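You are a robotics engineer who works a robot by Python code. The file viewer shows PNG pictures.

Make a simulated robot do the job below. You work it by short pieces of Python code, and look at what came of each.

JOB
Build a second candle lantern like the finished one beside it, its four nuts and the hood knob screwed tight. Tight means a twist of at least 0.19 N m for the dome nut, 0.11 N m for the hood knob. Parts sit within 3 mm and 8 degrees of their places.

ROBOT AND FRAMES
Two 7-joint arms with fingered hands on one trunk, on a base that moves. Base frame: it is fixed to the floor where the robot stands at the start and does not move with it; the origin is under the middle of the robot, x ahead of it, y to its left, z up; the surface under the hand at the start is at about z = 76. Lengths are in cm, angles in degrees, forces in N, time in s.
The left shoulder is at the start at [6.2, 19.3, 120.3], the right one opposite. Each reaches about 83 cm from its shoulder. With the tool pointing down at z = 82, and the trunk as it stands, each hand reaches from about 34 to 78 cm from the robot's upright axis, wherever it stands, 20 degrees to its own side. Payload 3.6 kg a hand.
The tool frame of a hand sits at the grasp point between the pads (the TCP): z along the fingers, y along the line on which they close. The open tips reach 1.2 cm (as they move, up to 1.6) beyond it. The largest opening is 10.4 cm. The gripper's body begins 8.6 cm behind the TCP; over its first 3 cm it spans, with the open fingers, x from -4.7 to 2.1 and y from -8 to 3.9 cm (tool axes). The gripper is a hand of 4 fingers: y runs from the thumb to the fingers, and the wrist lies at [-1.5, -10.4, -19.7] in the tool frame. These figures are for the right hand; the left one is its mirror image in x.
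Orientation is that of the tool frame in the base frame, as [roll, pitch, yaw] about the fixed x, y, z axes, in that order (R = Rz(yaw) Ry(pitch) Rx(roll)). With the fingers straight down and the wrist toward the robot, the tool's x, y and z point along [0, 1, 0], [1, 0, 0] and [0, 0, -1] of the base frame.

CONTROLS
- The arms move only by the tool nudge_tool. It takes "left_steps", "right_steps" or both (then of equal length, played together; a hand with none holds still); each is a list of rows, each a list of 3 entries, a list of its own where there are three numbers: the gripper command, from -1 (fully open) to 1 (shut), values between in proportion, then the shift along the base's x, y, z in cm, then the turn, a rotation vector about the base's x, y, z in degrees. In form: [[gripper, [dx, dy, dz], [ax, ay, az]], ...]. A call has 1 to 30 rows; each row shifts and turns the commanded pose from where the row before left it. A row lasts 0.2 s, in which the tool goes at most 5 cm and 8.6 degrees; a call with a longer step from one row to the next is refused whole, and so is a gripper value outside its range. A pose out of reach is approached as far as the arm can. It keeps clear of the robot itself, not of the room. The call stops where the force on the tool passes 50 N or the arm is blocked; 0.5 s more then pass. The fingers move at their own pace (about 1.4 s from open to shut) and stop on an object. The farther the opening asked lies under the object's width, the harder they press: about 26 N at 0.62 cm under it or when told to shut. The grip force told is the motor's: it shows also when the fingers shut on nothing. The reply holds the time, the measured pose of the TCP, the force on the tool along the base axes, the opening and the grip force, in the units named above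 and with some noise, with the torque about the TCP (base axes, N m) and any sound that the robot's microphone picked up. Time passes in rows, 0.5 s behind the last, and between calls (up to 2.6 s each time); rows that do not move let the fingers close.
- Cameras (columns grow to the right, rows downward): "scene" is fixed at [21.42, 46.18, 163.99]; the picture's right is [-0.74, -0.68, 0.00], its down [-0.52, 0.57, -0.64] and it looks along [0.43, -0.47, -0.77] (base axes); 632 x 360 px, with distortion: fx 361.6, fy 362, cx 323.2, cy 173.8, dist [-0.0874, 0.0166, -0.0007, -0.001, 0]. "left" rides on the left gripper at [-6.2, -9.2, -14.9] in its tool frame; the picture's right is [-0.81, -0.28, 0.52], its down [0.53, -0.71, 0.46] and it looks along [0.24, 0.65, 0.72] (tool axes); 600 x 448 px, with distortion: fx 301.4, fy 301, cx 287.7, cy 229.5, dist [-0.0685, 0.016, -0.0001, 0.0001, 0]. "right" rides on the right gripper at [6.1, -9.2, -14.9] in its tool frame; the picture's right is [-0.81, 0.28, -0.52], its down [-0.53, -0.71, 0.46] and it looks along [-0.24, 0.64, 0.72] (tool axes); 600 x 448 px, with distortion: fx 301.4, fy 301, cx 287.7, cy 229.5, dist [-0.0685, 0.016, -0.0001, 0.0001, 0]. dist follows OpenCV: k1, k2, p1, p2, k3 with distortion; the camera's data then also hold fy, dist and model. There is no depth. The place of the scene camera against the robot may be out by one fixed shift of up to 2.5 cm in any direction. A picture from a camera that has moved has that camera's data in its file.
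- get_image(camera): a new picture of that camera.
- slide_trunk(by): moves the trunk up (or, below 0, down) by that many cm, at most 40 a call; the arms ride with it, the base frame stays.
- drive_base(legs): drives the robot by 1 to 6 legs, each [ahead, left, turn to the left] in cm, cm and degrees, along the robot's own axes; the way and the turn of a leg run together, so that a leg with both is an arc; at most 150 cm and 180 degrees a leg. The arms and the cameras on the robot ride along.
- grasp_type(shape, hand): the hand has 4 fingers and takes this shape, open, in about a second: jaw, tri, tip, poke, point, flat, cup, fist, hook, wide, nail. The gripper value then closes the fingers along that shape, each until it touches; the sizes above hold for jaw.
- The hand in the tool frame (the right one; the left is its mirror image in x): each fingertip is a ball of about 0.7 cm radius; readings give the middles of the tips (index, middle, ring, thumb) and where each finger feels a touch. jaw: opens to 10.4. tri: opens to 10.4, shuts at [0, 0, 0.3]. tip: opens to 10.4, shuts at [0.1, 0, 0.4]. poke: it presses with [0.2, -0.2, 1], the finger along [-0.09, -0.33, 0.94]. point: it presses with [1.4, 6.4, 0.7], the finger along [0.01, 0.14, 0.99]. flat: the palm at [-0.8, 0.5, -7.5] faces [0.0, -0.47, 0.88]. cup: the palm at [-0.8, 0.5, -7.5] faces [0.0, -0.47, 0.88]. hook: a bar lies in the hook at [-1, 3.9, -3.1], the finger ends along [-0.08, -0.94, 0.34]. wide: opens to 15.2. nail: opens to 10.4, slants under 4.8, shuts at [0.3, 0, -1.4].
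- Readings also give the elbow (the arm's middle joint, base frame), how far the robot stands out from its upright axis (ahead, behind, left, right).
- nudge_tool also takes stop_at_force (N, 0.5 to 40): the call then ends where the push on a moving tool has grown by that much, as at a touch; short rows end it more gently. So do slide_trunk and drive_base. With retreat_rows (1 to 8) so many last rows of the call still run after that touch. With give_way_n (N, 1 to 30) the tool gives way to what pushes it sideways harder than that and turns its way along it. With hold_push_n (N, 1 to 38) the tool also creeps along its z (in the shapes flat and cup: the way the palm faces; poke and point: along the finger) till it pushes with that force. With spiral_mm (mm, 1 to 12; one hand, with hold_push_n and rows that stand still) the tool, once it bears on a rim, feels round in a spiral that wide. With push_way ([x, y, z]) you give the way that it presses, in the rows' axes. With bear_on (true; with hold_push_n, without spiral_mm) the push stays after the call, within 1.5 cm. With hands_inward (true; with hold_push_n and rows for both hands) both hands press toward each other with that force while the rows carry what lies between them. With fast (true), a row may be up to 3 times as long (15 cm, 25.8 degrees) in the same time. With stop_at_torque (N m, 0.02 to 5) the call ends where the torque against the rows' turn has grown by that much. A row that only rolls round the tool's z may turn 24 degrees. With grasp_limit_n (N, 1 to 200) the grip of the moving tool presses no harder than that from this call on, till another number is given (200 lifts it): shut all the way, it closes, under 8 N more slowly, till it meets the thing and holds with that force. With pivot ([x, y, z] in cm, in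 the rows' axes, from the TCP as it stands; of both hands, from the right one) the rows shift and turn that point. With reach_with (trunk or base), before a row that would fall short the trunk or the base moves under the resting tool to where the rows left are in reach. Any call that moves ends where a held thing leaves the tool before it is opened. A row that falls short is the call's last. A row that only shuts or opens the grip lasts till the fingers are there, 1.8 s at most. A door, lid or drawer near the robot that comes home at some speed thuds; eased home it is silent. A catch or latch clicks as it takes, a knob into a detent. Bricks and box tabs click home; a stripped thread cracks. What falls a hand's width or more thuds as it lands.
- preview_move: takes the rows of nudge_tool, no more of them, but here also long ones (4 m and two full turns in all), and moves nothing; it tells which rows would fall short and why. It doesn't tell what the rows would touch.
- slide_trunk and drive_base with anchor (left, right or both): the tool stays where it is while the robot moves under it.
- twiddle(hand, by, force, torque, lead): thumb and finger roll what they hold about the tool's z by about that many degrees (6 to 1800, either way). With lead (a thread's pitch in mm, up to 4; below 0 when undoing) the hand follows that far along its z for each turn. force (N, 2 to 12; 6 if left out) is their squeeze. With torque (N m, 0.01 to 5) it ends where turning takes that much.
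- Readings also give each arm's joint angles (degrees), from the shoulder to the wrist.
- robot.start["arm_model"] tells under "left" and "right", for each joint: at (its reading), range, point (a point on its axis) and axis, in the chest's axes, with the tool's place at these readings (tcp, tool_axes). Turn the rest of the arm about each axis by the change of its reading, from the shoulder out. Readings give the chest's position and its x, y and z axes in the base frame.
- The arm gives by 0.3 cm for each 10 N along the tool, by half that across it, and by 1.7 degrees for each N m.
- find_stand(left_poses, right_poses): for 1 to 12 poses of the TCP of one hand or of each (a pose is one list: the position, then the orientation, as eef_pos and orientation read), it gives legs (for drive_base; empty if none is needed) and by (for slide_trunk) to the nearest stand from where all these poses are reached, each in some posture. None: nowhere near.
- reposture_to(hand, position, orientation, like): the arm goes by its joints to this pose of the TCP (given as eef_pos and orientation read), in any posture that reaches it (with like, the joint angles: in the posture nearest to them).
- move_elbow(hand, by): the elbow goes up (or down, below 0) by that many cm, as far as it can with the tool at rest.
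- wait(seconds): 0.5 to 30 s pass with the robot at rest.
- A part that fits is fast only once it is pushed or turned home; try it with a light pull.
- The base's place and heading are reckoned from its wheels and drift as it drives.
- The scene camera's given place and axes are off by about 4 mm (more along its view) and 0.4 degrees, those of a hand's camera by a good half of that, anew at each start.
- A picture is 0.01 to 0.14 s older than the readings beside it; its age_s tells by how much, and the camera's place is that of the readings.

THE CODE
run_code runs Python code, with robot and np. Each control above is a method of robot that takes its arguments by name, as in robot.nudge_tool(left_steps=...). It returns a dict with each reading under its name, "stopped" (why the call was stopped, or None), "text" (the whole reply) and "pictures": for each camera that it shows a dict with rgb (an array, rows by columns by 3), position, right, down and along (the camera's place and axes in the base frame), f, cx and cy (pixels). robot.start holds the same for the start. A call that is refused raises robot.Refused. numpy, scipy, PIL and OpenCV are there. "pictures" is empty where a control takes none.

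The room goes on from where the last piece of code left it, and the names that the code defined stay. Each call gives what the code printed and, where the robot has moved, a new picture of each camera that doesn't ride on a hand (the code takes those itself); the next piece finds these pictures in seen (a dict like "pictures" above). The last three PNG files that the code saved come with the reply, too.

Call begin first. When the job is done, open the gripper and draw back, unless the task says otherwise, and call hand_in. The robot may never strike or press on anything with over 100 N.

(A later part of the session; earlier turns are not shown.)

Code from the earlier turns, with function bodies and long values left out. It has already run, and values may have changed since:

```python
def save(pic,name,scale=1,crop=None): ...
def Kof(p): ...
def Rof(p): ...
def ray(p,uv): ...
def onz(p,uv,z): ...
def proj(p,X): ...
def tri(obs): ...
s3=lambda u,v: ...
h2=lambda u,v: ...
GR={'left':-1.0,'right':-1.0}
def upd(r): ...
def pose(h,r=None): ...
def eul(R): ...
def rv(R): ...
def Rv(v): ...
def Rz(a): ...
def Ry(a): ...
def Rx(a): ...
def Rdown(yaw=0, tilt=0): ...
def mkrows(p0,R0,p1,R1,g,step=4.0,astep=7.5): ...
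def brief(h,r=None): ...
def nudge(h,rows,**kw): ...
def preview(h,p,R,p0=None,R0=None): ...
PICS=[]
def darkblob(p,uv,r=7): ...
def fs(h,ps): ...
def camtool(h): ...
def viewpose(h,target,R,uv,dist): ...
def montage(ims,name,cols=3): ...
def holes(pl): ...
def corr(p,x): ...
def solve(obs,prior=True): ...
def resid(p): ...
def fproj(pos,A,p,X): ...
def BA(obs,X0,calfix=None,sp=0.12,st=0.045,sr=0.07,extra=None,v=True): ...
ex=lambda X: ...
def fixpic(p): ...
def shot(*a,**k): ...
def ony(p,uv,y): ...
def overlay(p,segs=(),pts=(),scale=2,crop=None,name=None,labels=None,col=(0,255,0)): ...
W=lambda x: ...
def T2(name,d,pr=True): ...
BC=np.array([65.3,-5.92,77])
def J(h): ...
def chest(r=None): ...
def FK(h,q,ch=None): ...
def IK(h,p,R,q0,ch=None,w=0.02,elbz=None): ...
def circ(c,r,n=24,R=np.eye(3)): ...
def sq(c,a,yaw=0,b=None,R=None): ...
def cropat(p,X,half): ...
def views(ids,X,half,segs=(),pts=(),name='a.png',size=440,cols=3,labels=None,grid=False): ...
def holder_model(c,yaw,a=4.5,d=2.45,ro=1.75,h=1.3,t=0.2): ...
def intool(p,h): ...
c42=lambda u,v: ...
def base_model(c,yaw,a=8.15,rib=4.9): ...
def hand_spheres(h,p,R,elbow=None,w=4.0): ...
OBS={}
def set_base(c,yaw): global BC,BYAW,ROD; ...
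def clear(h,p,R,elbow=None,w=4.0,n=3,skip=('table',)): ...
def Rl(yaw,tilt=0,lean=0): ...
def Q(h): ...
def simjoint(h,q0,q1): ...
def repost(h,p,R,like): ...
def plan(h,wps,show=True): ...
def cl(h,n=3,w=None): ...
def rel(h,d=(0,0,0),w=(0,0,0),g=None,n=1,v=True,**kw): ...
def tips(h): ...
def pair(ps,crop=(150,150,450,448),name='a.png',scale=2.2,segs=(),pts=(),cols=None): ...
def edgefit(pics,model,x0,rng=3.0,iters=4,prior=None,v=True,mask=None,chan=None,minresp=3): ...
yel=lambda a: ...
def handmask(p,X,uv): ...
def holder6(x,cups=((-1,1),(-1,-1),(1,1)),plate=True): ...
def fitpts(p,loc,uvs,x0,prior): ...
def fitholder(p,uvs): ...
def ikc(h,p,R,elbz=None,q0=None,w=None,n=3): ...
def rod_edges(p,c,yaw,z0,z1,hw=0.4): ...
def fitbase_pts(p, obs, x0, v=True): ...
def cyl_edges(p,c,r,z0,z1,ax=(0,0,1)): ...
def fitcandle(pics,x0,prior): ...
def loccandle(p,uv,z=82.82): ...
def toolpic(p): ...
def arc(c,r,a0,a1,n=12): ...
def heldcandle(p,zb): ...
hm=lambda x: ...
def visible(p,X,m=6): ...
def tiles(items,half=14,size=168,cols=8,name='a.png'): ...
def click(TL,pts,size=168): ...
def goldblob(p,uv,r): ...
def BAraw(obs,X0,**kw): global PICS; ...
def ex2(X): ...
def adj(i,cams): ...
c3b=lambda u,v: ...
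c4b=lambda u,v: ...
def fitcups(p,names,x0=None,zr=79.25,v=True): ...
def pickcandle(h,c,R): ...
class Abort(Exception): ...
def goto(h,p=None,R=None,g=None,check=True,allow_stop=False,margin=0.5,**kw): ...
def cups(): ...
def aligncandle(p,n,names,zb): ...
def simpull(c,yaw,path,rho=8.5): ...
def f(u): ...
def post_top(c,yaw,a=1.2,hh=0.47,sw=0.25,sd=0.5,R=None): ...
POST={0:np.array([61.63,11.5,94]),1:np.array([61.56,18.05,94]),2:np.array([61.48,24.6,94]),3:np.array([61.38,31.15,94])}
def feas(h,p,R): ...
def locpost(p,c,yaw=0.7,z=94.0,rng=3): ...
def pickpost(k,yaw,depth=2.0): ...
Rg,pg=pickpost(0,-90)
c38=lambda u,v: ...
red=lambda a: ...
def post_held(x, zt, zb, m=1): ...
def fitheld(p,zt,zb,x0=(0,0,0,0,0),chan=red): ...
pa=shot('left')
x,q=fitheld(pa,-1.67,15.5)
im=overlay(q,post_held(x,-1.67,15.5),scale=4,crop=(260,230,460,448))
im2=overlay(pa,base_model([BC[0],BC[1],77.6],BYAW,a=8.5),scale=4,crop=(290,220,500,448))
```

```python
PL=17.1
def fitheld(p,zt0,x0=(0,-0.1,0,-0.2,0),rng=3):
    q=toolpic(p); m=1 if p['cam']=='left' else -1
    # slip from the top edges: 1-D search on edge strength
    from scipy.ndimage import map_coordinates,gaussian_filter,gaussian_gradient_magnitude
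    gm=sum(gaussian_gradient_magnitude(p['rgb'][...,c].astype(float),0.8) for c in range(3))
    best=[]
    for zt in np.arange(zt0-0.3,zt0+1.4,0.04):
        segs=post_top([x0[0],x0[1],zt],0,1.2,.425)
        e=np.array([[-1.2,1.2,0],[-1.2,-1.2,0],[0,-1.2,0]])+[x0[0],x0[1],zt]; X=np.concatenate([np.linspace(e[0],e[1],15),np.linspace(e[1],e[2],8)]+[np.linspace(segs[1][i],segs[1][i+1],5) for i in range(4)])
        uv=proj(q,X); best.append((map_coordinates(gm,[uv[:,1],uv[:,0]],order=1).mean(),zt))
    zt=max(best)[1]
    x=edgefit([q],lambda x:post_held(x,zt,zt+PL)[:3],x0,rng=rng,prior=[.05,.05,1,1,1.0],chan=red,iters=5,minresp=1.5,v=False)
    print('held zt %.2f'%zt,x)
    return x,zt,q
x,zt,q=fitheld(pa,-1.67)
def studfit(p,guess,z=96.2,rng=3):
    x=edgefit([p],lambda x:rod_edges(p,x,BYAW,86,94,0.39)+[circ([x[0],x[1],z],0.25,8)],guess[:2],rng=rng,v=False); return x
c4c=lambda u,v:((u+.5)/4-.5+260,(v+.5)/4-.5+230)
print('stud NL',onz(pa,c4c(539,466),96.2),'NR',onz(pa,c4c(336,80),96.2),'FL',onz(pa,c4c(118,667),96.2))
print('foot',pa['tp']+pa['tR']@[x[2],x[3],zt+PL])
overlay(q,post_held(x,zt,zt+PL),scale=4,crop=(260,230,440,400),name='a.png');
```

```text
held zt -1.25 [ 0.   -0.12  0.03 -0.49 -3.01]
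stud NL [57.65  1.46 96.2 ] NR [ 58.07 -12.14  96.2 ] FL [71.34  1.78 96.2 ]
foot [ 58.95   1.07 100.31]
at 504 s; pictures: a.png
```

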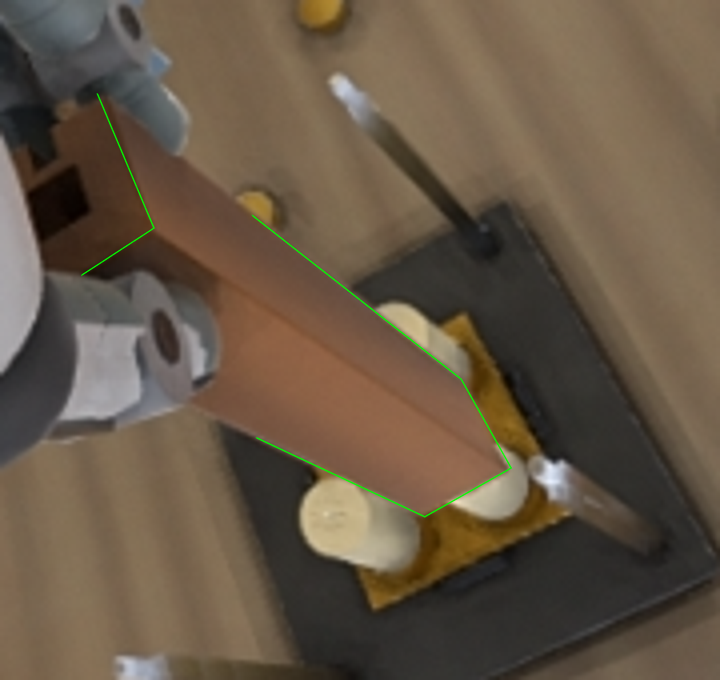

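```python
set_base([64.7,-5.2],1.5)
p0,Rc=pose('left'); foot=pa['tR']@[x[2],x[3],zt+PL]
t=np.array([57.65,1.46,97.0])-foot
goto('left',t,Rc,step=1.5,fine=1)
pa=shot('left',wait=False); x,zt,q=fitheld(pa,-1.3,x); print('foot',pa['tp']+pa['tR']@[x[2],x[3],zt+PL]); print('rod',studfit(pa,[57.65,1.46]))
r=rel('left',[0,0,-4],n=16,stop_at_force=3); tips('left')
pb=shot('left'); brief('left')
pair([pa,pb],crop=(280,250,460,420),scale=3.8)
```

```text
left t 506.4 pos [57.62, 0.87, 112.71] ori [-179.7, 0.2, 1.4] F [-0.4, 0.6, -1.0] M [0.0, 0.01, -0.03] w 1.71 gf 18.1 stop None
pic 122 left
held zt -1.60 [ 0.29 -0.15 -0.04 -0.73  0.16]
foot [57.51  1.68 97.21]
rod [57.49  1.7 ]
left t 508.0 pos [57.74, 0.89, 111.86] ori [-179.7, 0.2, 1.4] F [0.6, -0.6, 0.9] M [0.01, 0.01, 0.01] w 1.7 gf 17.8 stop stopped in row 6 (left hand): the force on the tool changed by as much as was asked; the commanded pose now lies on the row's line, as far along as the tool got
  tips [[-0.83, 1.39, 0.34], [0.91, 1.57, 0.39], [2.47, -0.47, -6.55], [0.02, -1.84, 0.32]] touch [[-0.78, 0.97, 0.29], [0.88, 1.06, 0.38], None, [0.09, -1.37, 0.28]] sound []
pic 123 left
left t 508.5 pos [57.74, 0.9, 111.86] ori [-179.7, 0.2, 1.2] F [-0.3, -0.6, -0.2] M [0.0, -0.02, 0.06] w 1.7 gf 18.4 stop None
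at 509 s; pictures: scene, a.png
```

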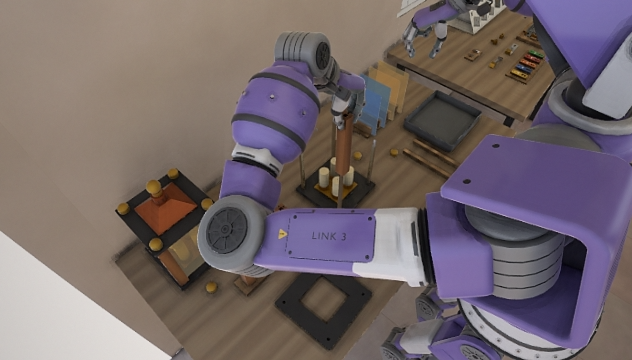

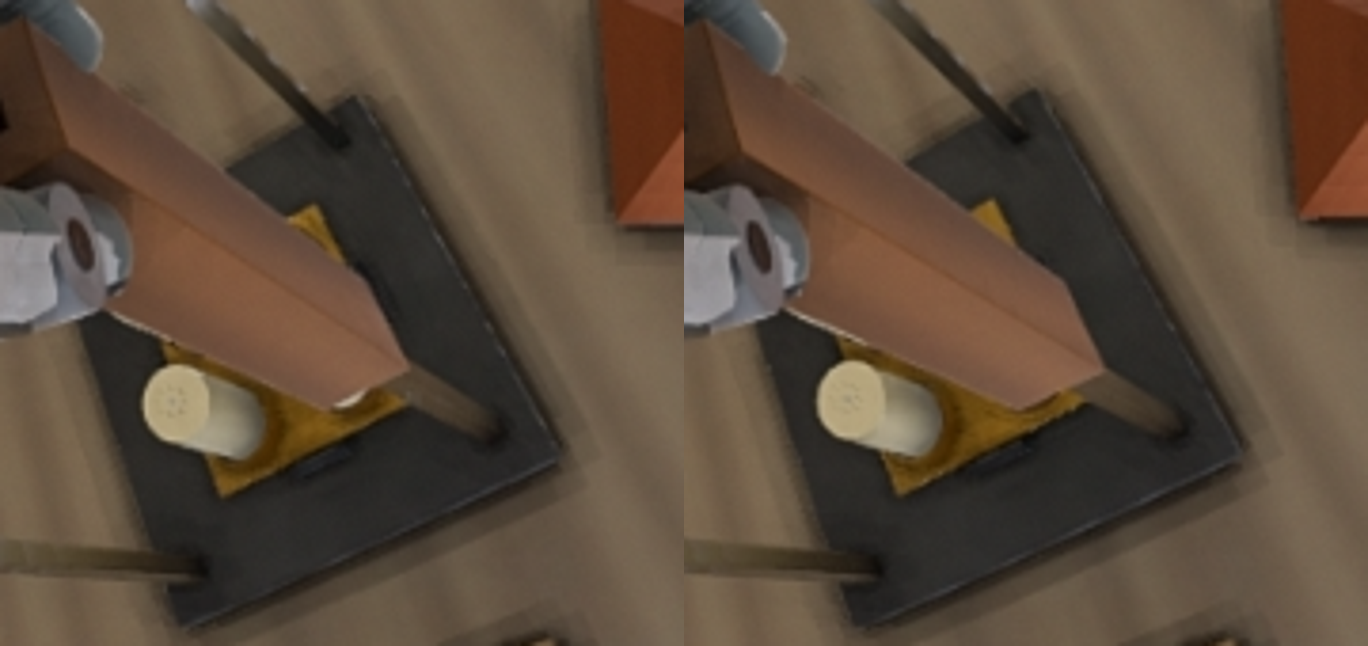

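```python
rel('left',[0,0,0.6],n=2,v=False)
r=upd(robot.grasp_type(shape='fist',hand='right')); GR['right']=-1; print(r['right_gripper_width'])
Ro=Rl(75,35,0); po=viewpose('right',np.r_[ROD['NL'][:2],97],Ro,(170,200),30); print(po)
ikc('right',po,Ro)
```

```text
0.0
[ 63.9  -12.44 100.54]
[ 31.  44. -25.  93. 113. -59. -72.] err 0.0 0.0 el [ 32.35 -39.84 109.86] [('thumb-rodNR', 5.8), ('index-rodNR', 8.7), ('thumb-rodFR', 8.8)]
at 511 s; pictures: scene
```

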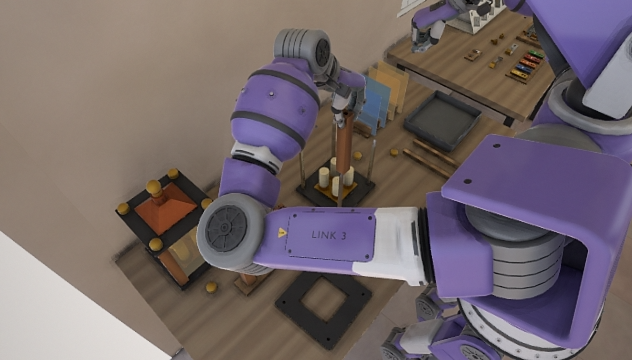

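```python
goto('right',[64,-22,106],Ro,v=False); cl('right')
goto('right',[63.9,-13,101],Ro,v=False); cl('right')
pr=shot('right'); pa=shot('left',wait=False)
x,zt,q=fitheld(pa,-1.5,(0,-0.1,0,-0.6,0))
W=lambda p,X:p['tp']+np.array(X)@p['tR'].T
def post_segs(T,B,R): return [sq(T,1.2,R=R),sq(B,1.2,R=R)]+[np.array([a,b]) for a,b in zip(sq(T,1.2,R=R)[:4],sq(B,1.2,R=R)[:4])]
segs=post_segs(W(pa,[x[0],x[1],zt]),W(pa,[x[2],x[3],zt+PL]),pa['tR'])
views([pr],[57.6,1.5,96],45,segs+[np.array([[57.6,1.55,90],[57.6,1.55,96.2]])],size=720)
save(pr,'b.png',1.5)
```

```text
clear [('thumb-panes', 11.3), ('index-rodFR', 16.1), ('index-rodNR', 16.1)]
  J [39.4, 59.6, -31.7, 87.4, 133.4, -64.0, -79.7] elbow [31.81, -45.5, 117.04]
  clear [('thumb-rodNR', 6.9), ('thumb-rodFR', 10.5), ('palm-rodNR', 10.8)]
  J [38.3, 51.7, -38.5, 92.8, 125.0, -52.1, -76.7] elbow [33.24, -42.5, 113.74]
pic 124 right
pic 125 left
held zt -1.56 [ 0.12 -0.46 -0.21 -0.69 -0.02]
at 516 s; pictures: scene, a.png, b.png
```

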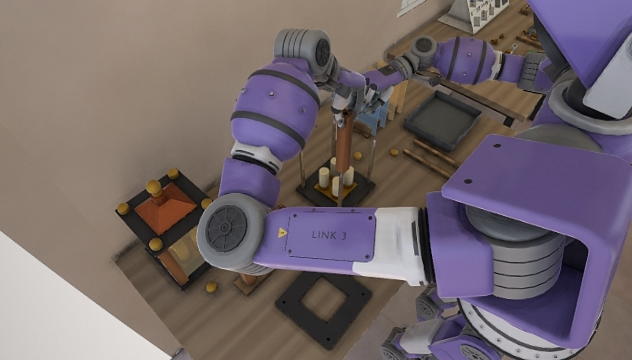

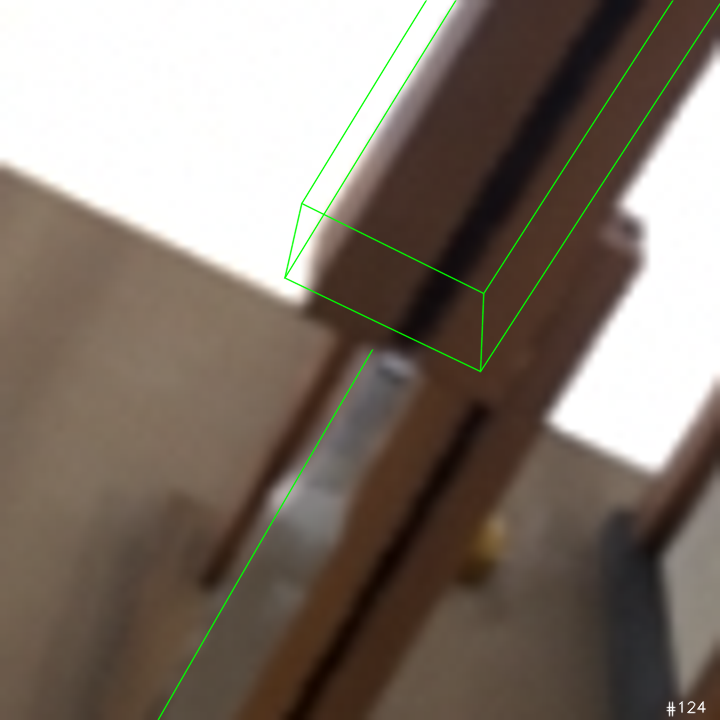

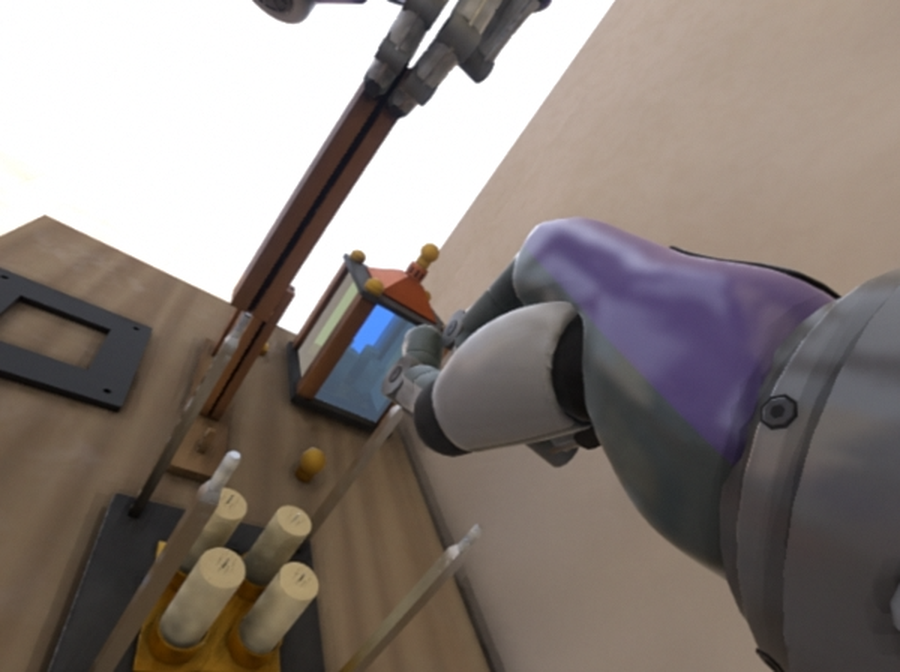

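```python
rel('left',[0.22,0,0],n=2,v=False); upd(robot.wait(seconds=.5)); brief('left')
pr=shot('right',wait=False); pa=shot('left',wait=False)
r=rel('left',[0,0,-4],n=16,stop_at_force=3.5); tips('left')
pr2=shot('right'); brief('left')
views([pr,pr2],[57.9,1.5,96],35,size=560)
```

```text
left t 516.6 pos [57.73, 1.13, 112.47] ori [-179.7, 0.3, 1.4] F [-0.6, -0.3, -1.6] M [0.01, -0.01, -0.02] w 1.7 gf 17.3 stop None
pic 126 right
pic 127 left
left t 520.2 pos [58.02, 0.88, 108.5] ori [-179.7, 0.3, 1.4] F [-0.6, 0.9, -1.2] M [0.02, 0.01, 0.0] w 1.7 gf 17.9 stop None
  tips [[-0.83, 1.39, 0.34], [0.91, 1.39, 0.47], [2.47, -0.47, -6.55], [-0.04, -1.95, 0.34]] touch [[-0.84, 1.02, 0.3], [0.89, 1.03, 0.39], None, [-0.05, -1.46, 0.27]] sound []
pic 128 right
left t 520.7 pos [58.01, 0.88, 108.53] ori [-179.7, 0.3, 1.4] F [-0.5, 0.4, -1.0] M [0.0, -0.01, 0.0] w 1.7 gf 17.6 stop None
at 521 s; pictures: scene, a.png
```

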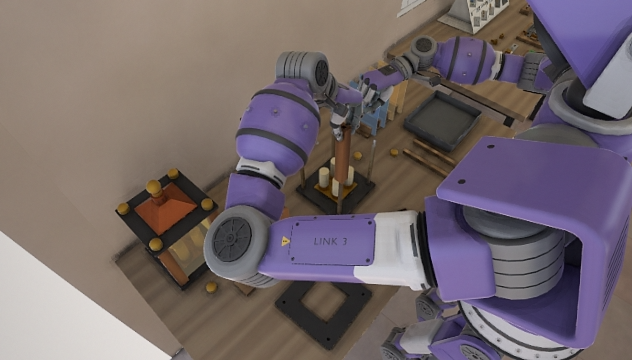

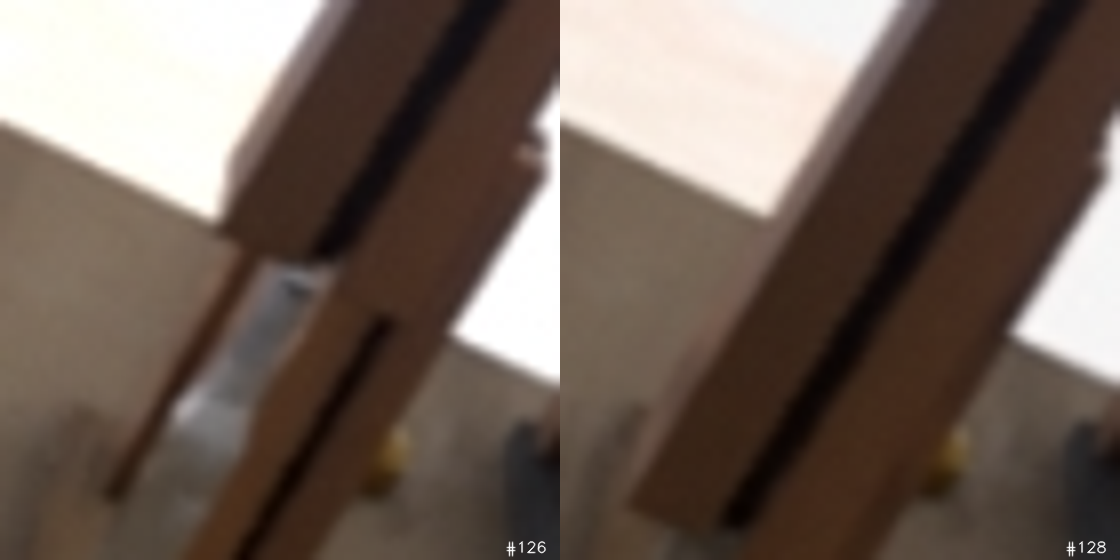

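```python
goto('left',[57.85,1.5,105],Rc,step=1,stop_at_force=6,margin=None)
r=goto('left',[57.85,1.55,92.4],Rc,step=1,stop_at_force=6,margin=None,allow_stop=True); tips('left')
pa=shot('left'); brief('left'); pr=shot('right',wait=False)
montage([overlay(pa,scale=2.5,crop=(220,160,480,440)),overlay(pr,scale=2.5,crop=(40,120,300,400))],'a.png',2)
```

```text
left t 523.0 pos [57.78, 1.54, 105.15] ori [-179.9, 0.2, 1.4] F [-0.4, -2.5, 1.4] M [-0.03, 0.04, 0.03] w 1.68 gf 18.2 stop None
left t 528.7 pos [57.82, 1.4, 93.23] ori [-180.0, 0.4, 1.1] F [-3.7, -2.7, 1.9] M [-0.06, 0.03, -0.01] w 1.66 gf 18.2 stop stopped in row 13 (left hand): the force on the tool changed by as much as was asked; the commanded pose now lies on the row's line, as far along as the tool got
  ERR 0.84 0.5
  tips [[-0.8, 1.53, 0.41], [0.9, 1.48, 0.5], [2.47, -0.47, -6.55], [-0.07, -1.76, 0.32]] touch [[-0.89, 1.08, 0.4], [0.91, 1.09, 0.43], None, [-0.11, -1.34, 0.32]] sound []
pic 129 left
left t 529.2 pos [57.84, 1.41, 93.25] ori [180.0, 0.4, 1.0] F [-3.6, -4.3, 0.6] M [-0.09, 0.01, 0.01] w 1.61 gf 18.3 stop None
pic 130 right
at 529 s; pictures: scene, a.png
```

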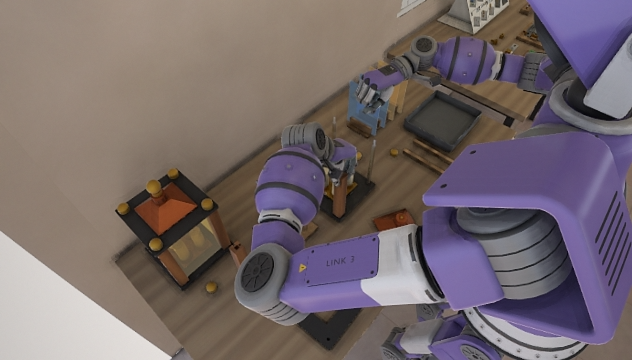

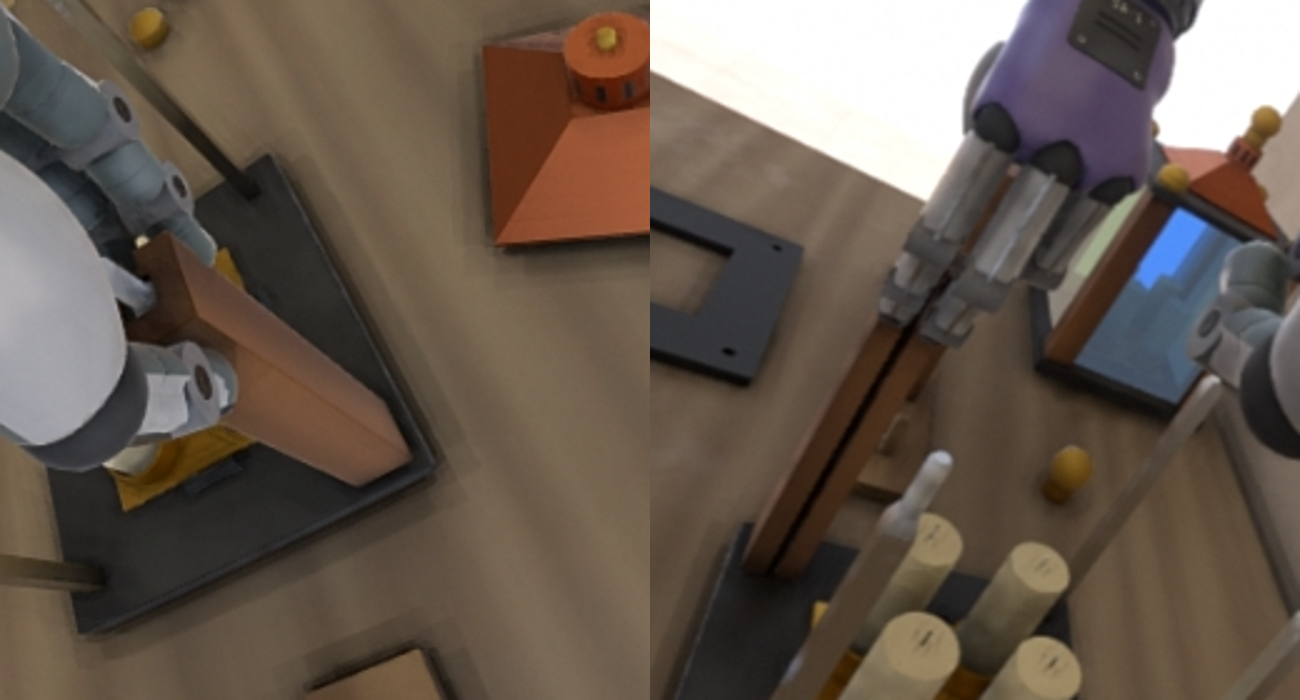

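```python
def release_post(n):
    rel('left',g=0.25,v=False); tips('left')
    r=rel('left',[0,0,5.5],n=5,v=False,stop_at_force=5); upd(robot.wait(seconds=.5))
    if r['stopped']: raise Abort('release')
    c=ROD[n]; OBS['P'+n]=(np.array([c[0]-1.25,c[1]-1.25,76]),np.array([c[0]+1.25,c[1]+1.25,94.7]))
release_post('NL')
goto('left',[62,14,103],Rl(-45),v=False)
Rg,pg=pickpost(1,0,depth=2.3)
```

```text
tips [[-0.96, 2.65, 0.45], [0.9, 2.7, 0.4], [2.47, -0.67, -5.58], [-0.04, -2.87, 0.26]] touch None sound []
pic 131 left
fit [61.672 17.896  1.291] n [30] med res 0.1
left t 544.0 pos [61.51, 17.79, 92.1] ori [-179.7, 0.4, 91.1] F [0.2, -0.3, 0.7] M [-0.04, 0.0, -0.01] w 4.75 gf 0.0 stop None
  clear [('knuck-post2', 3.2), ('palm-post2', 3.8), ('thumb-post2', 4.8)]
  J [40.2, 51.8, -57.0, 119.5, 20.9, -72.1, 63.3] elbow [33.77, 42.41, 113.38]
left t 546.5 pos [61.52, 17.79, 92.09] ori [-179.7, 0.4, 91.1] F [0.5, -0.2, -0.5] M [-0.01, -0.01, 0.0] w 1.81 gf 17.7 stop None
  tips [[-0.9, 1.52, 0.36], [0.96, 1.68, 0.31], [2.52, -0.48, -6.46], [0.03, -1.66, 0.3]] touch [[-0.93, 1.21, 0.41], [0.81, 1.17, 0.3], None, [-0.04, -1.18, 0.32]] sound []
pic 132 left
at 547 s; pictures: scene, a.png
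```

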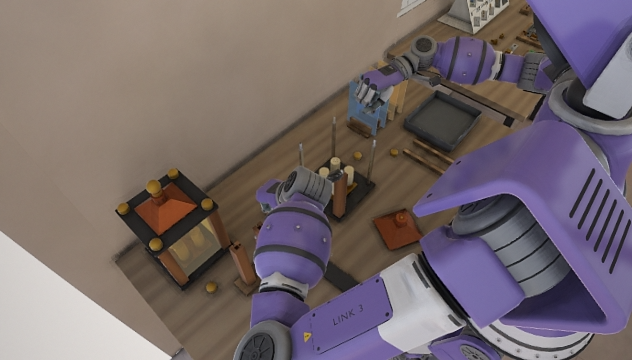

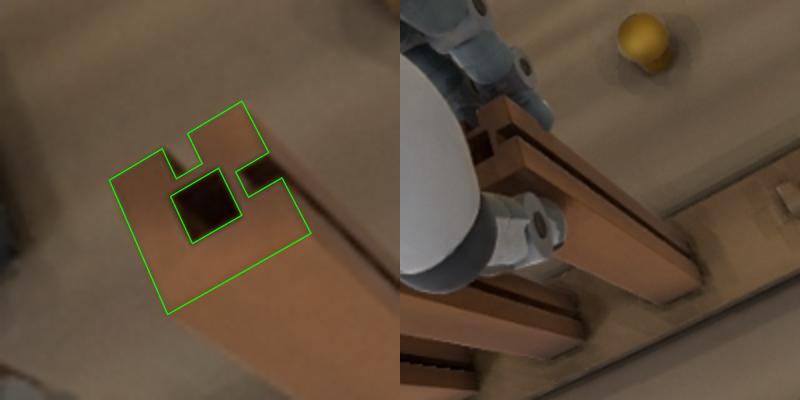

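```python
def liftpost():
    p0,R=pose('left')
    r=rel('left',[0,0,5],n=5,stop_at_force=10,v=False); upd(robot.wait(seconds=.5))
    if r['stopped']: raise Abort('lift')
    goto('left',[p0[0],p0[1],113.5],R,v=False)
def hoverpost(n,yaw,zt0,Ro,dist=30,zmin=101):
    po=viewpose('right',np.r_[ROD[n][:2],97],Ro,(170,200),dist); po[2]=max(po[2],zmin)
    goto('right',po,Ro,v=False); 
    Rc=Rl(yaw+BYAW)
    goto('left',np.r_[ROD[n][:2],113.5]+Rc@[0,0.3,0],Rc,v=False,fine=1); cl('left')
    return Rc
def lookpost(n,zt0,x0=(0,-0.1,0,-0.3,0)):
    pa=shot('left',wait=False); pr=shot('right',wait=False)
    x,zt,q=fitheld(pa,zt0,x0,rng=4)
    foot=W(pa,[x[2],x[3],zt+PL]); rod=studfit(pa,ROD[n],rng=4)
    print('left cam: foot',foot,'rod',rod,'shift',rod-foot[:2])
    segs=[W(pa,s) for s in post_held(x,zt,zt+PL)]+rod_edges(pa,rod,BYAW,80,94,0.39)
    im1=overlay(pa,segs,scale=3.5,crop=(270,245,450,425))
    c=cropat(pr,np.r_[ROD[n][:2],96],36); im2=overlay(pr,[],scale=630/72,crop=c)
    montage([im1,im2],'a.png',2)
    return pa,pr,x,zt,foot,rod,c
liftpost()
Rc=hoverpost('FL',-90,-1.9,Rl(62,35,0))
pa,pr,x,zt,foot,rod,cr=lookpost('FL',-1.9)
```

```text
clear [('drum-wall', 15.0), ('knuck-wall', 16.3), ('cuff-wall', 16.4)]
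  J [80.4, 18.8, -49.3, 71.4, 86.8, -88.3, -43.6] elbow [50.59, 26.92, 122.5]
pic 133 left
pic 134 right
held zt -1.76 [ 0.   -0.13 -0.15  0.02 -5.99]
left cam: foot [71.36  1.36 98.13] rod [71.06  2.2 ] shift [-0.3   0.84]
at 558 s; pictures: scene, a.png
```

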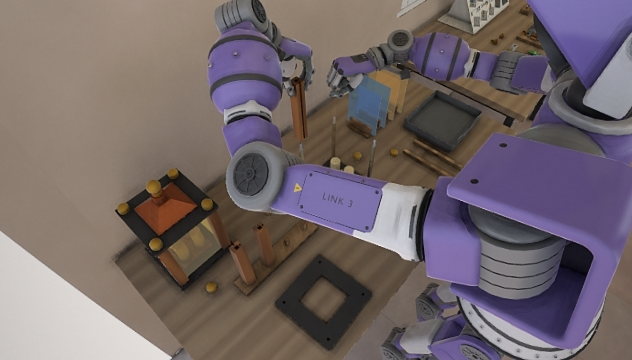

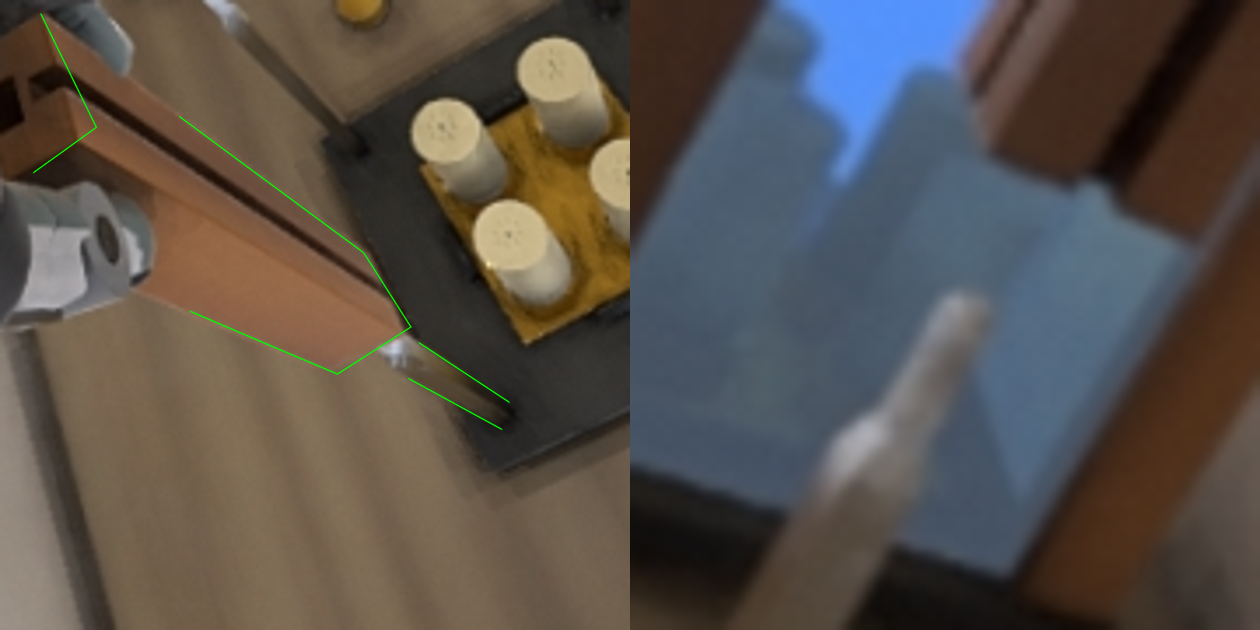

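```python
def latdir(p,X):
    d=np.array(X,float)-p['position']; d[2]=0; d/=np.linalg.norm(d); return np.array([-d[1],d[0],0])
def foot_model(p,F,yaw,up=(0,0,1),h=4):
    cs=sq(F,1.2,yaw)[:4]; n=latdir(p,F); d=np.cross(n,[0,0,1]); rel_=cs-p['position']
    a=np.arctan2(rel_@n,rel_@d); i0,i1=a.argmin(),a.argmax(); up=np.array(up)
    s=[np.array([cs[i]+up*0.1,cs[i]+up*h]) for i in (i0,i1)]
    for i in range(4):
        m=(cs[i]+cs[(i+1)%4])/2
        if (m-F)@(p['position']-m)*1>0 and ((m-F)[:2]@(p['position']-m)[:2])>0.25*1.2*np.linalg.norm((p['position']-m)[:2]): s.append(np.array([cs[i],cs[(i+1)%4]]))
    return s
def rod_model(p,c):
    return rod_edges(p,c,BYAW,89,93.8,0.39)+cyl_edges(p,c,0.28,94.9,95.9)
def sideview(pr,foot,rod,up=(0,0,1),rng=5):
    n=latdir(pr,foot); rod=np.r_[rod[:2],0]
    a=edgefit([pr],lambda x:foot_model(pr,foot+n*x[0]+[0,0,x[1]],BYAW,up),[0,0],rng=rng,iters=6,v=False,prior=[1,1])
    b=edgefit([pr],lambda x:rod_model(pr,rod+n*x[0]),[0],rng=rng,iters=6,v=False,prior=[1])
    F=foot+n*a[0]+[0,0,a[1]]; Rr=rod+n*b[0]
    return n,(Rr-F)@n,F,foot_model(pr,F,BYAW,up)+rod_model(pr,Rr)
def lookpost(n,zt0,x0=(0,-0.1,0,-0.3,0),pics=None):
    pa,pr=pics or (shot('left',wait=False),shot('right',wait=False))
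    x,zt,q=fitheld(pa,zt0,x0,rng=4)
    foot=W(pa,[x[2],x[3],zt+PL]); up=(W(pa,[x[0],x[1],zt])-foot)/PL
    nl=latdir(pa,foot); r0=np.r_[ROD[n][:2],0]
    b=edgefit([pa],lambda y:rod_edges(pa,r0+nl*y[0],BYAW,80,92,0.39),[0],rng=4,iters=5,v=False); rod=r0+nl*b[0]
    el=(rod-foot)@nl
    nr,er,F,segsR=sideview(pr,foot,rod,up)
    d=np.linalg.solve(np.array([nl[:2],nr[:2]]),[el,er])
    print('foot',foot,'left lateral %.2f'%el,nl[:2],'right lateral %.2f'%er,nr[:2],'foot z(right) %.2f'%F[2],'=> shift',d,' left only',(r0-foot)[:2])
    segs=[W(pa,s) for s in post_held(x,zt,zt+PL)]+rod_edges(pa,rod,BYAW,80,92,0.39)
    im1=overlay(pa,segs,scale=3,crop=(270,245,450,425))
    c=cropat(pr,np.r_[ROD[n][:2],96.5],45); im2=overlay(pr,segsR,scale=6,crop=c)
    montage([im1,im2],'a.png',2)
    return d,foot,x,zt
d,foot,x,zt=lookpost('FL',-1.9,pics=(pa,pr))
```

```text
held zt -1.76 [ 0.   -0.13 -0.15  0.02 -5.99]
foot [71.36  1.36 98.13] left lateral 0.22 [0.83 0.56] right lateral 0.18 [-0.93  0.36] foot z(right) 98.55 => shift [-0.03  0.43]  left only [-0.04  0.42]
at 558 s; pictures: a.png
```

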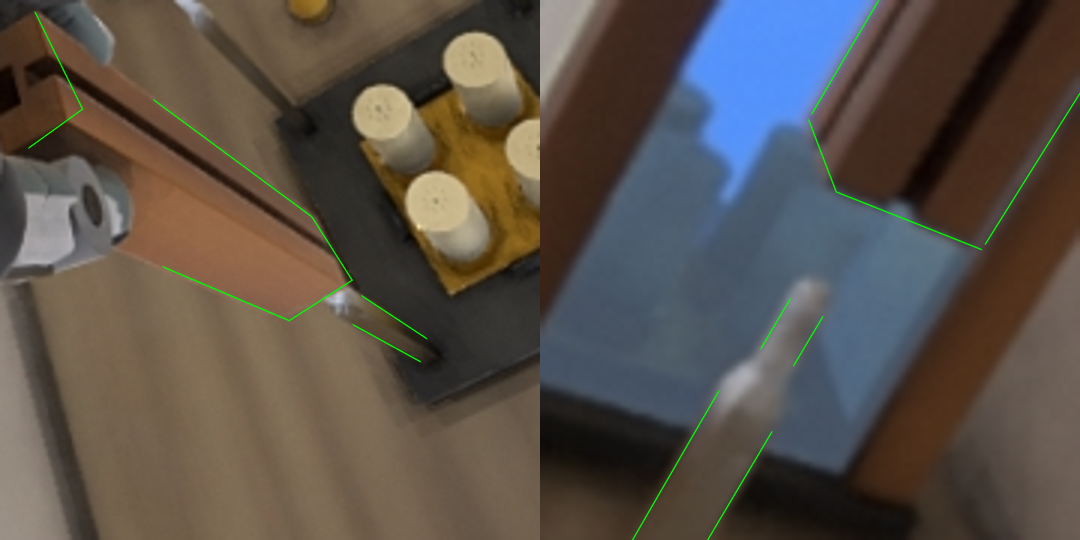

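```python
def insertpost(n,Rc,d,foot,x,zt):
    goto('left',pose('left')[0]+[d[0],d[1],96.9-foot[2]],Rc,fine=1,v=False)
    d,foot,x,zt=lookpost(n,zt-0.1,(0,-0.1,x[2],x[3],0))
    if np.linalg.norm(d)>0.45: print('too far'); return False,d,foot,x,zt
    z0=pose('left')[0][2]
    rel('left',[d[0]*.8,d[1]*.8,0],v=False)
    r=rel('left',[0,0,-4.5],n=15,stop_at_force=3.5); upd(robot.wait(seconds=.5))
    return (not r['stopped']) or z0-pose('left')[0][2]>3.6,d,foot,x,zt
def seatpost(n,Rc,x):
    c=np.r_[ROD[n][:2],0]-Rc@[x[0],x[1],0]
    goto('left',[c[0],c[1],105],Rc,step=1,stop_at_force=7,margin=None,v=False)
    r=goto('left',[c[0],c[1],92.2],Rc,step=1,stop_at_force=7,margin=None,allow_stop=True); tips('left')
ok,d,foot,x,zt=insertpost('FL',Rc,d,foot,x,zt); print(ok)
```

```text
pic 135 left
pic 136 right
held zt -1.32 [-0.14 -0.09 -0.24  0.07 -7.21]
foot [71.22  1.84 96.5 ] left lateral -0.03 [0.82 0.57] right lateral 0.03 [-0.94  0.35] foot z(right) 97.34 => shift [-0.03 -0.01]  left only [ 0.1  -0.06]
left t 563.6 pos [71.39, 1.9, 107.86] ori [-179.9, -0.1, 1.4] F [0.5, -0.2, -1.1] M [-0.03, 0.01, -0.01] w 1.65 gf 18.0 stop None
True
at 564 s; pictures: scene, a.png
```

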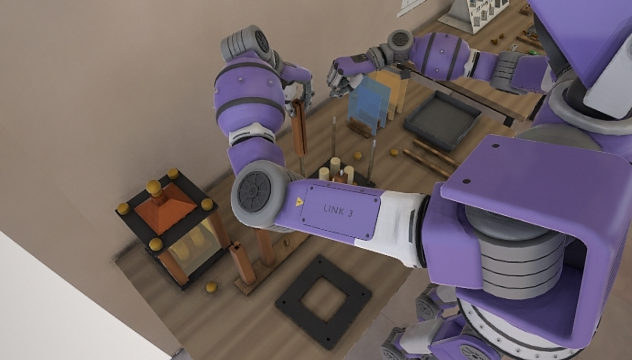

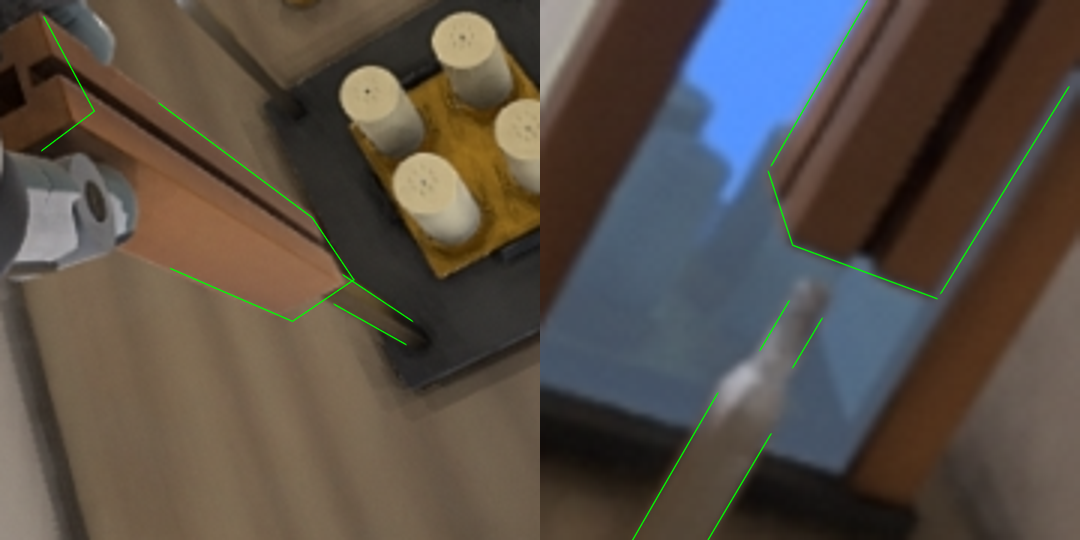

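```python
seatpost('FL',Rc,(0,-0.1))
release_post('FL')
Ro=Rl(100,35,0); po=viewpose('right',np.r_[ROD['NR'][:2],97],Ro,(170,200),30); po[2]=102; print(po)
goto('right',[68,-22,104],Rl(80,35,0),v=False); goto('right',po,Ro,v=False); cl('right')
goto('left',[63,24,103],Rl(-89),v=False)
Rg,pg=pickpost(2,-90,depth=2.3)
```

```text
left t 572.2 pos [71.41, 1.52, 92.69] ori [180.0, 0.1, 1.5] F [-2.5, 3.7, 1.1] M [0.07, 0.05, 0.07] w 1.69 gf 18.0 stop stopped in row 13 (left hand): the force on the tool changed by as much as was asked; the commanded pose now lies on the row's line, as far along as the tool got
  tips [[-0.76, 1.47, 0.4], [0.97, 1.65, 0.44], [2.47, -0.4, -6.58], [0.01, -1.8, 0.37]] touch [[-0.81, 1.12, 0.44], [0.9, 1.09, 0.42], None, [-0.02, -1.34, 0.35]] sound []
  tips [[-0.91, 2.71, 0.39], [0.88, 2.62, 0.43], [2.5, -0.69, -5.59], [-0.1, -2.7, 0.29]] touch None sound []
[ 69.54 -22.13 102.  ]
  clear [('thumb-panes', 5.8), ('index-rodFR', 11.8), ('palm-panes', 12.1)]
  J [73.2, 28.2, -44.5, 18.9, 118.8, -107.9, -109.7] elbow [47.17, -32.44, 119.92]
pic 137 left
fit [61.547 24.675  1.035] n [39] med res 0.11
Traceback (most recent call last):
  File "code109", line 7, in <module>
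    Rg,pg=pickpost(2,-90,depth=2.3)
          ~~~~~~~~^^^^^^^^^^^^^^^^^
  File "code96", line 15, in pickpost
    goto('left',c+[0,0,-depth+0.35],R,step=1.5,stop_at_force=4,fine=1); cl('left')
    ~~~~^^^^^^^^^^^^^^^^^^^^^^^^^^^^^^^^^^^^^^^^^^^^^^^^^^^^^^^^^^^^^^
  File "code71", line 14, in goto
    if c[1]<min(margin,c0-0.05): raise Abort('path: %s at %.2f'%(c,s_))
                                 ^^^^^^^^^^^^^^^^^^^^^^^^^^^^^^^^^^^^^^
Abort: path: ('thumb-post3', 0.4) at 1.00
at 585 s; pictures: scene
```

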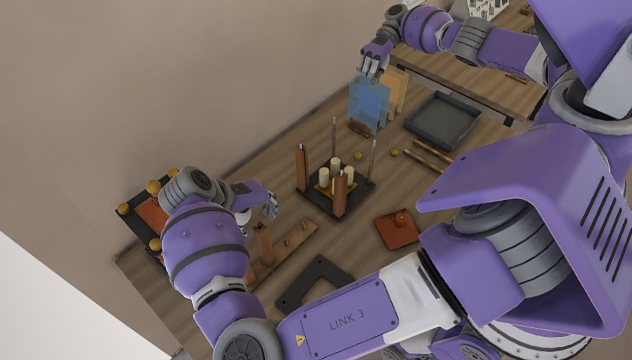

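```python
c=POST[2]; Rg=pose('left')[1]
rel('left',g=0.22,v=False); upd(robot.wait(seconds=.5))
goto('left',c+[0,0,-2.3+0.35],Rl(-89),step=1.5,stop_at_force=4,fine=1); cl('left')
rel('left',g=1,grasp_limit_n=5,v=False)
rel('left',g=1,n=3,grasp_limit_n=18); tips('left')
liftpost()
plan('left',[([60,5,113.5],Rl(-60)),(np.r_[ROD['NR'][:2],113.5],Rl(BYAW)),(np.r_[ROD['NR'][:2],93],Rl(BYAW))])
J('left')
```

```text
left t 589.6 pos [61.57, 24.72, 92.02] ori [-179.9, 0.3, 1.1] F [0.8, -0.3, -0.8] M [0.01, -0.01, 0.0] w 3.91 gf 0.0 stop None
  clear [('thumb-post3', 0.8), ('palm-post3', 5.2), ('palm-model', 6.8)]
  J [43.9, 51.4, -41.5, 84.3, 94.8, -75.6, -74.6] elbow [35.35, 42.56, 114.73]
left t 592.0 pos [61.57, 24.72, 92.0] ori [-179.9, 0.3, 1.1] F [-0.2, 0.2, -0.1] M [0.0, 0.0, 0.0] w 1.51 gf 17.7 stop None
  tips [[-0.77, 1.37, 0.49], [0.88, 1.43, 0.42], [2.5, -0.57, -6.55], [0.03, -1.9, 0.26]] touch [[-0.7, 0.93, 0.48], [0.89, 0.96, 0.4], None, [-0.01, -1.54, 0.28]] sound []
every row is in reach
  J [64.5, 56.5, -35.4, 95.7, 104.8, -95.2, -53.5] elbow [37.97, 44.45, 121.88]
at 597 s; pictures: scene
```

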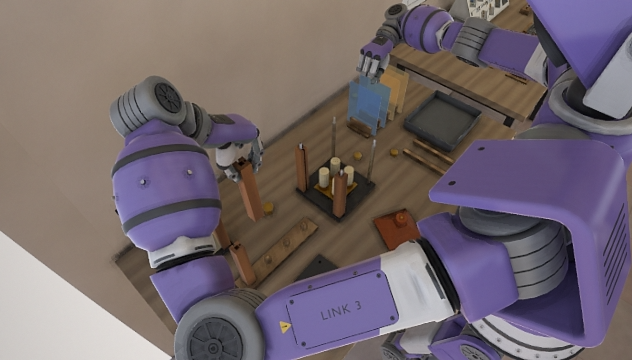

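```python
goto('left',[60,5,113.8],Rl(-60),v=False)
Rc=Rl(BYAW); goto('left',np.r_[ROD['NR'][:2],113.5]+Rc@[0,0.3,0],Rc,v=False,fine=1); cl('left')
d,foot,x,zt=lookpost('NR',-1.9)
```

```text
clear [('thumb-rodNR', 18.1), ('index-rodNR', 18.3), ('index-rodFR', 21.1)]
  J [89.5, 1.3, -76.9, 107.1, 46.2, -111.1, 93.2] elbow [52.08, 17.17, 126.18]
pic 138 left
pic 139 right
held zt -1.88 [ 0.34 -0.1  -0.05 -0.34 -0.47]
foot [ 58.04 -12.15  98.27] left lateral -0.07 [-0.58  0.82] right lateral 0.23 [-0.96 -0.28] foot z(right) 98.62 => shift [-0.18 -0.21]  left only [ 0.04 -0.03]
at 603 s; pictures: scene, a.png
```

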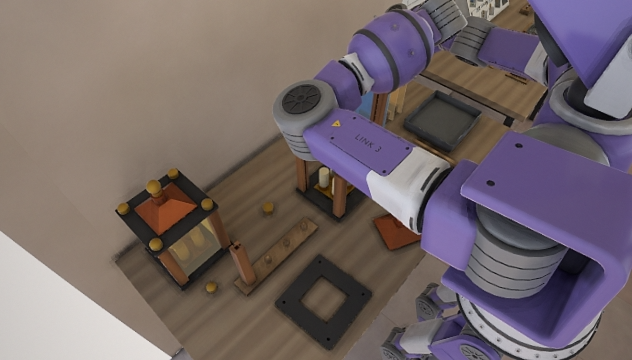

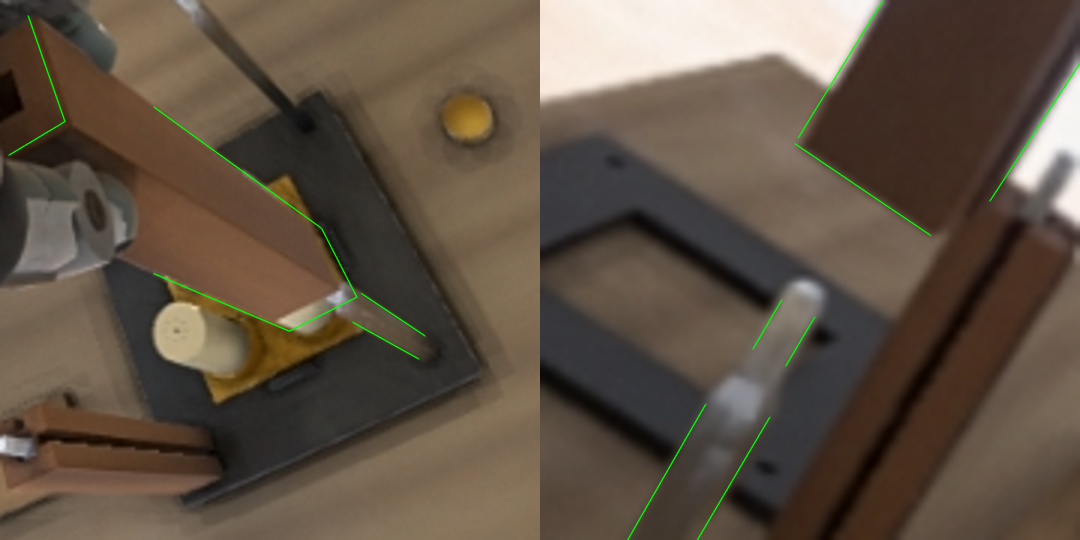

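```python
d,foot,x,zt=lookpost('NR',-1.9,(0.1,-0.1,0.2,0.3,0),pics=(PICS[138],PICS[139]))
ok,d,foot,x,zt=insertpost('NR',Rc,d,foot,x,zt); print(ok)
```

```text
held zt -1.72 [ 0.19 -0.13  0.45  0.15  1.4 ]
foot [ 58.52 -11.64  98.11] left lateral -0.20 [-0.59  0.81] right lateral 0.30 [-0.97 -0.26] foot z(right) 98.47 => shift [-0.21 -0.4 ]  left only [-0.44 -0.54]
pic 140 left
pic 141 right
held zt -1.68 [ 0.02 -0.4   0.24 -0.31 -0.5 ]
foot [ 57.93 -12.28  96.9 ] left lateral -0.12 [-0.6  0.8] right lateral -0.03 [-0.96 -0.28] foot z(right) 96.45 => shift [ 0.07 -0.1 ]  left only [0.15 0.11]
left t 608.7 pos [58.24, -12.48, 107.77] ori [-179.9, 0.2, 91.4] F [-0.2, 0.0, -1.1] M [0.0, 0.03, 0.0] w 1.42 gf 17.5 stop None
True
at 609 s; pictures: scene, a.png
```

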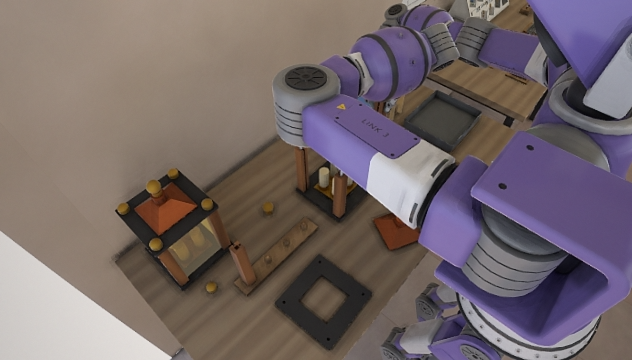

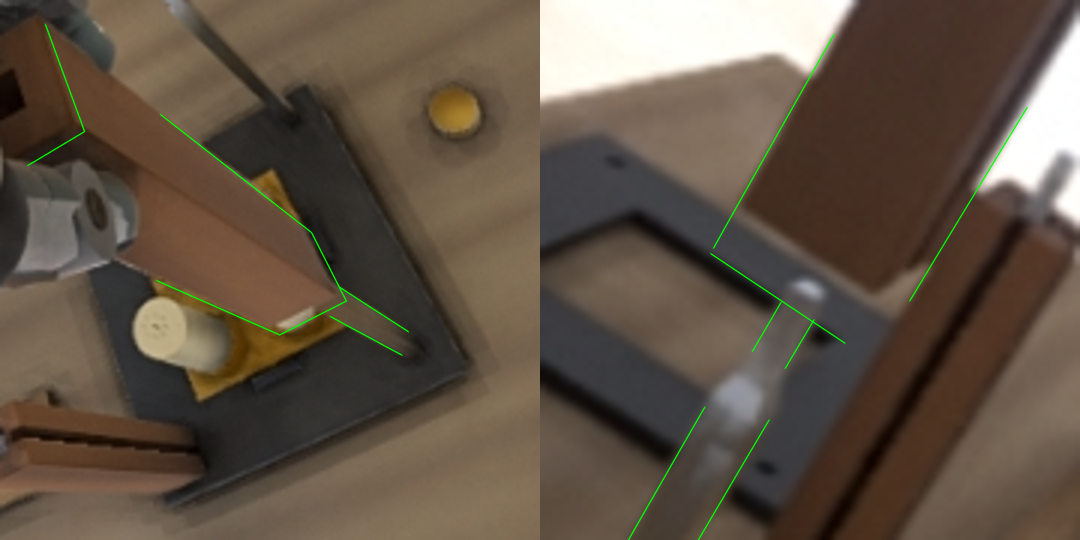

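```python
seatpost('NR',Rc,(0,-0.15))
release_post('NR')
goto('left',[60,-10,102],Rl(0),v=False)
goto('left',[64,20,102],Rl(0),v=False); J('left')
c=POST[3]
plan('left',[([63,29,101],Rl(45)),(c+[0,0,5],Rl(91)),(c+[0,0,-2],Rl(91)),(c+[0,0,19.5],Rl(91)),([66,20,113.5],Rl(0)),(np.r_[ROD['FR'][:2],113.5],Rl(-88.5)),(np.r_[ROD['FR'][:2],92.5],Rl(-88.5))])
```

```text
left t 617.4 pos [58.26, -12.24, 92.33] ori [179.6, -0.2, 91.3] F [1.8, -0.4, 3.5] M [0.01, -0.01, 0.05] w 1.43 gf 18.1 stop stopped in row 13 (left hand): the force on the tool changed by as much as was asked; the commanded pose now lies on the row's line, as far along as the tool got
  tips [[-0.81, 1.45, 0.47], [0.88, 1.5, 0.45], [2.54, -0.42, -6.48], [0.01, -1.93, 0.36]] touch [[-0.8, 1.0, 0.47], [0.86, 0.98, 0.47], None, [0.04, -1.45, 0.27]] sound []
  tips [[-0.86, 2.74, 0.35], [0.9, 2.71, 0.43], [2.51, -0.74, -5.61], [-0.05, -2.76, 0.27]] touch None sound []
  J [97.1, 60.3, -106.0, 122.9, 42.1, -63.4, 77.8] elbow [39.19, 44.89, 129.25]
every row is in reach
at 626 s; pictures: scene
```

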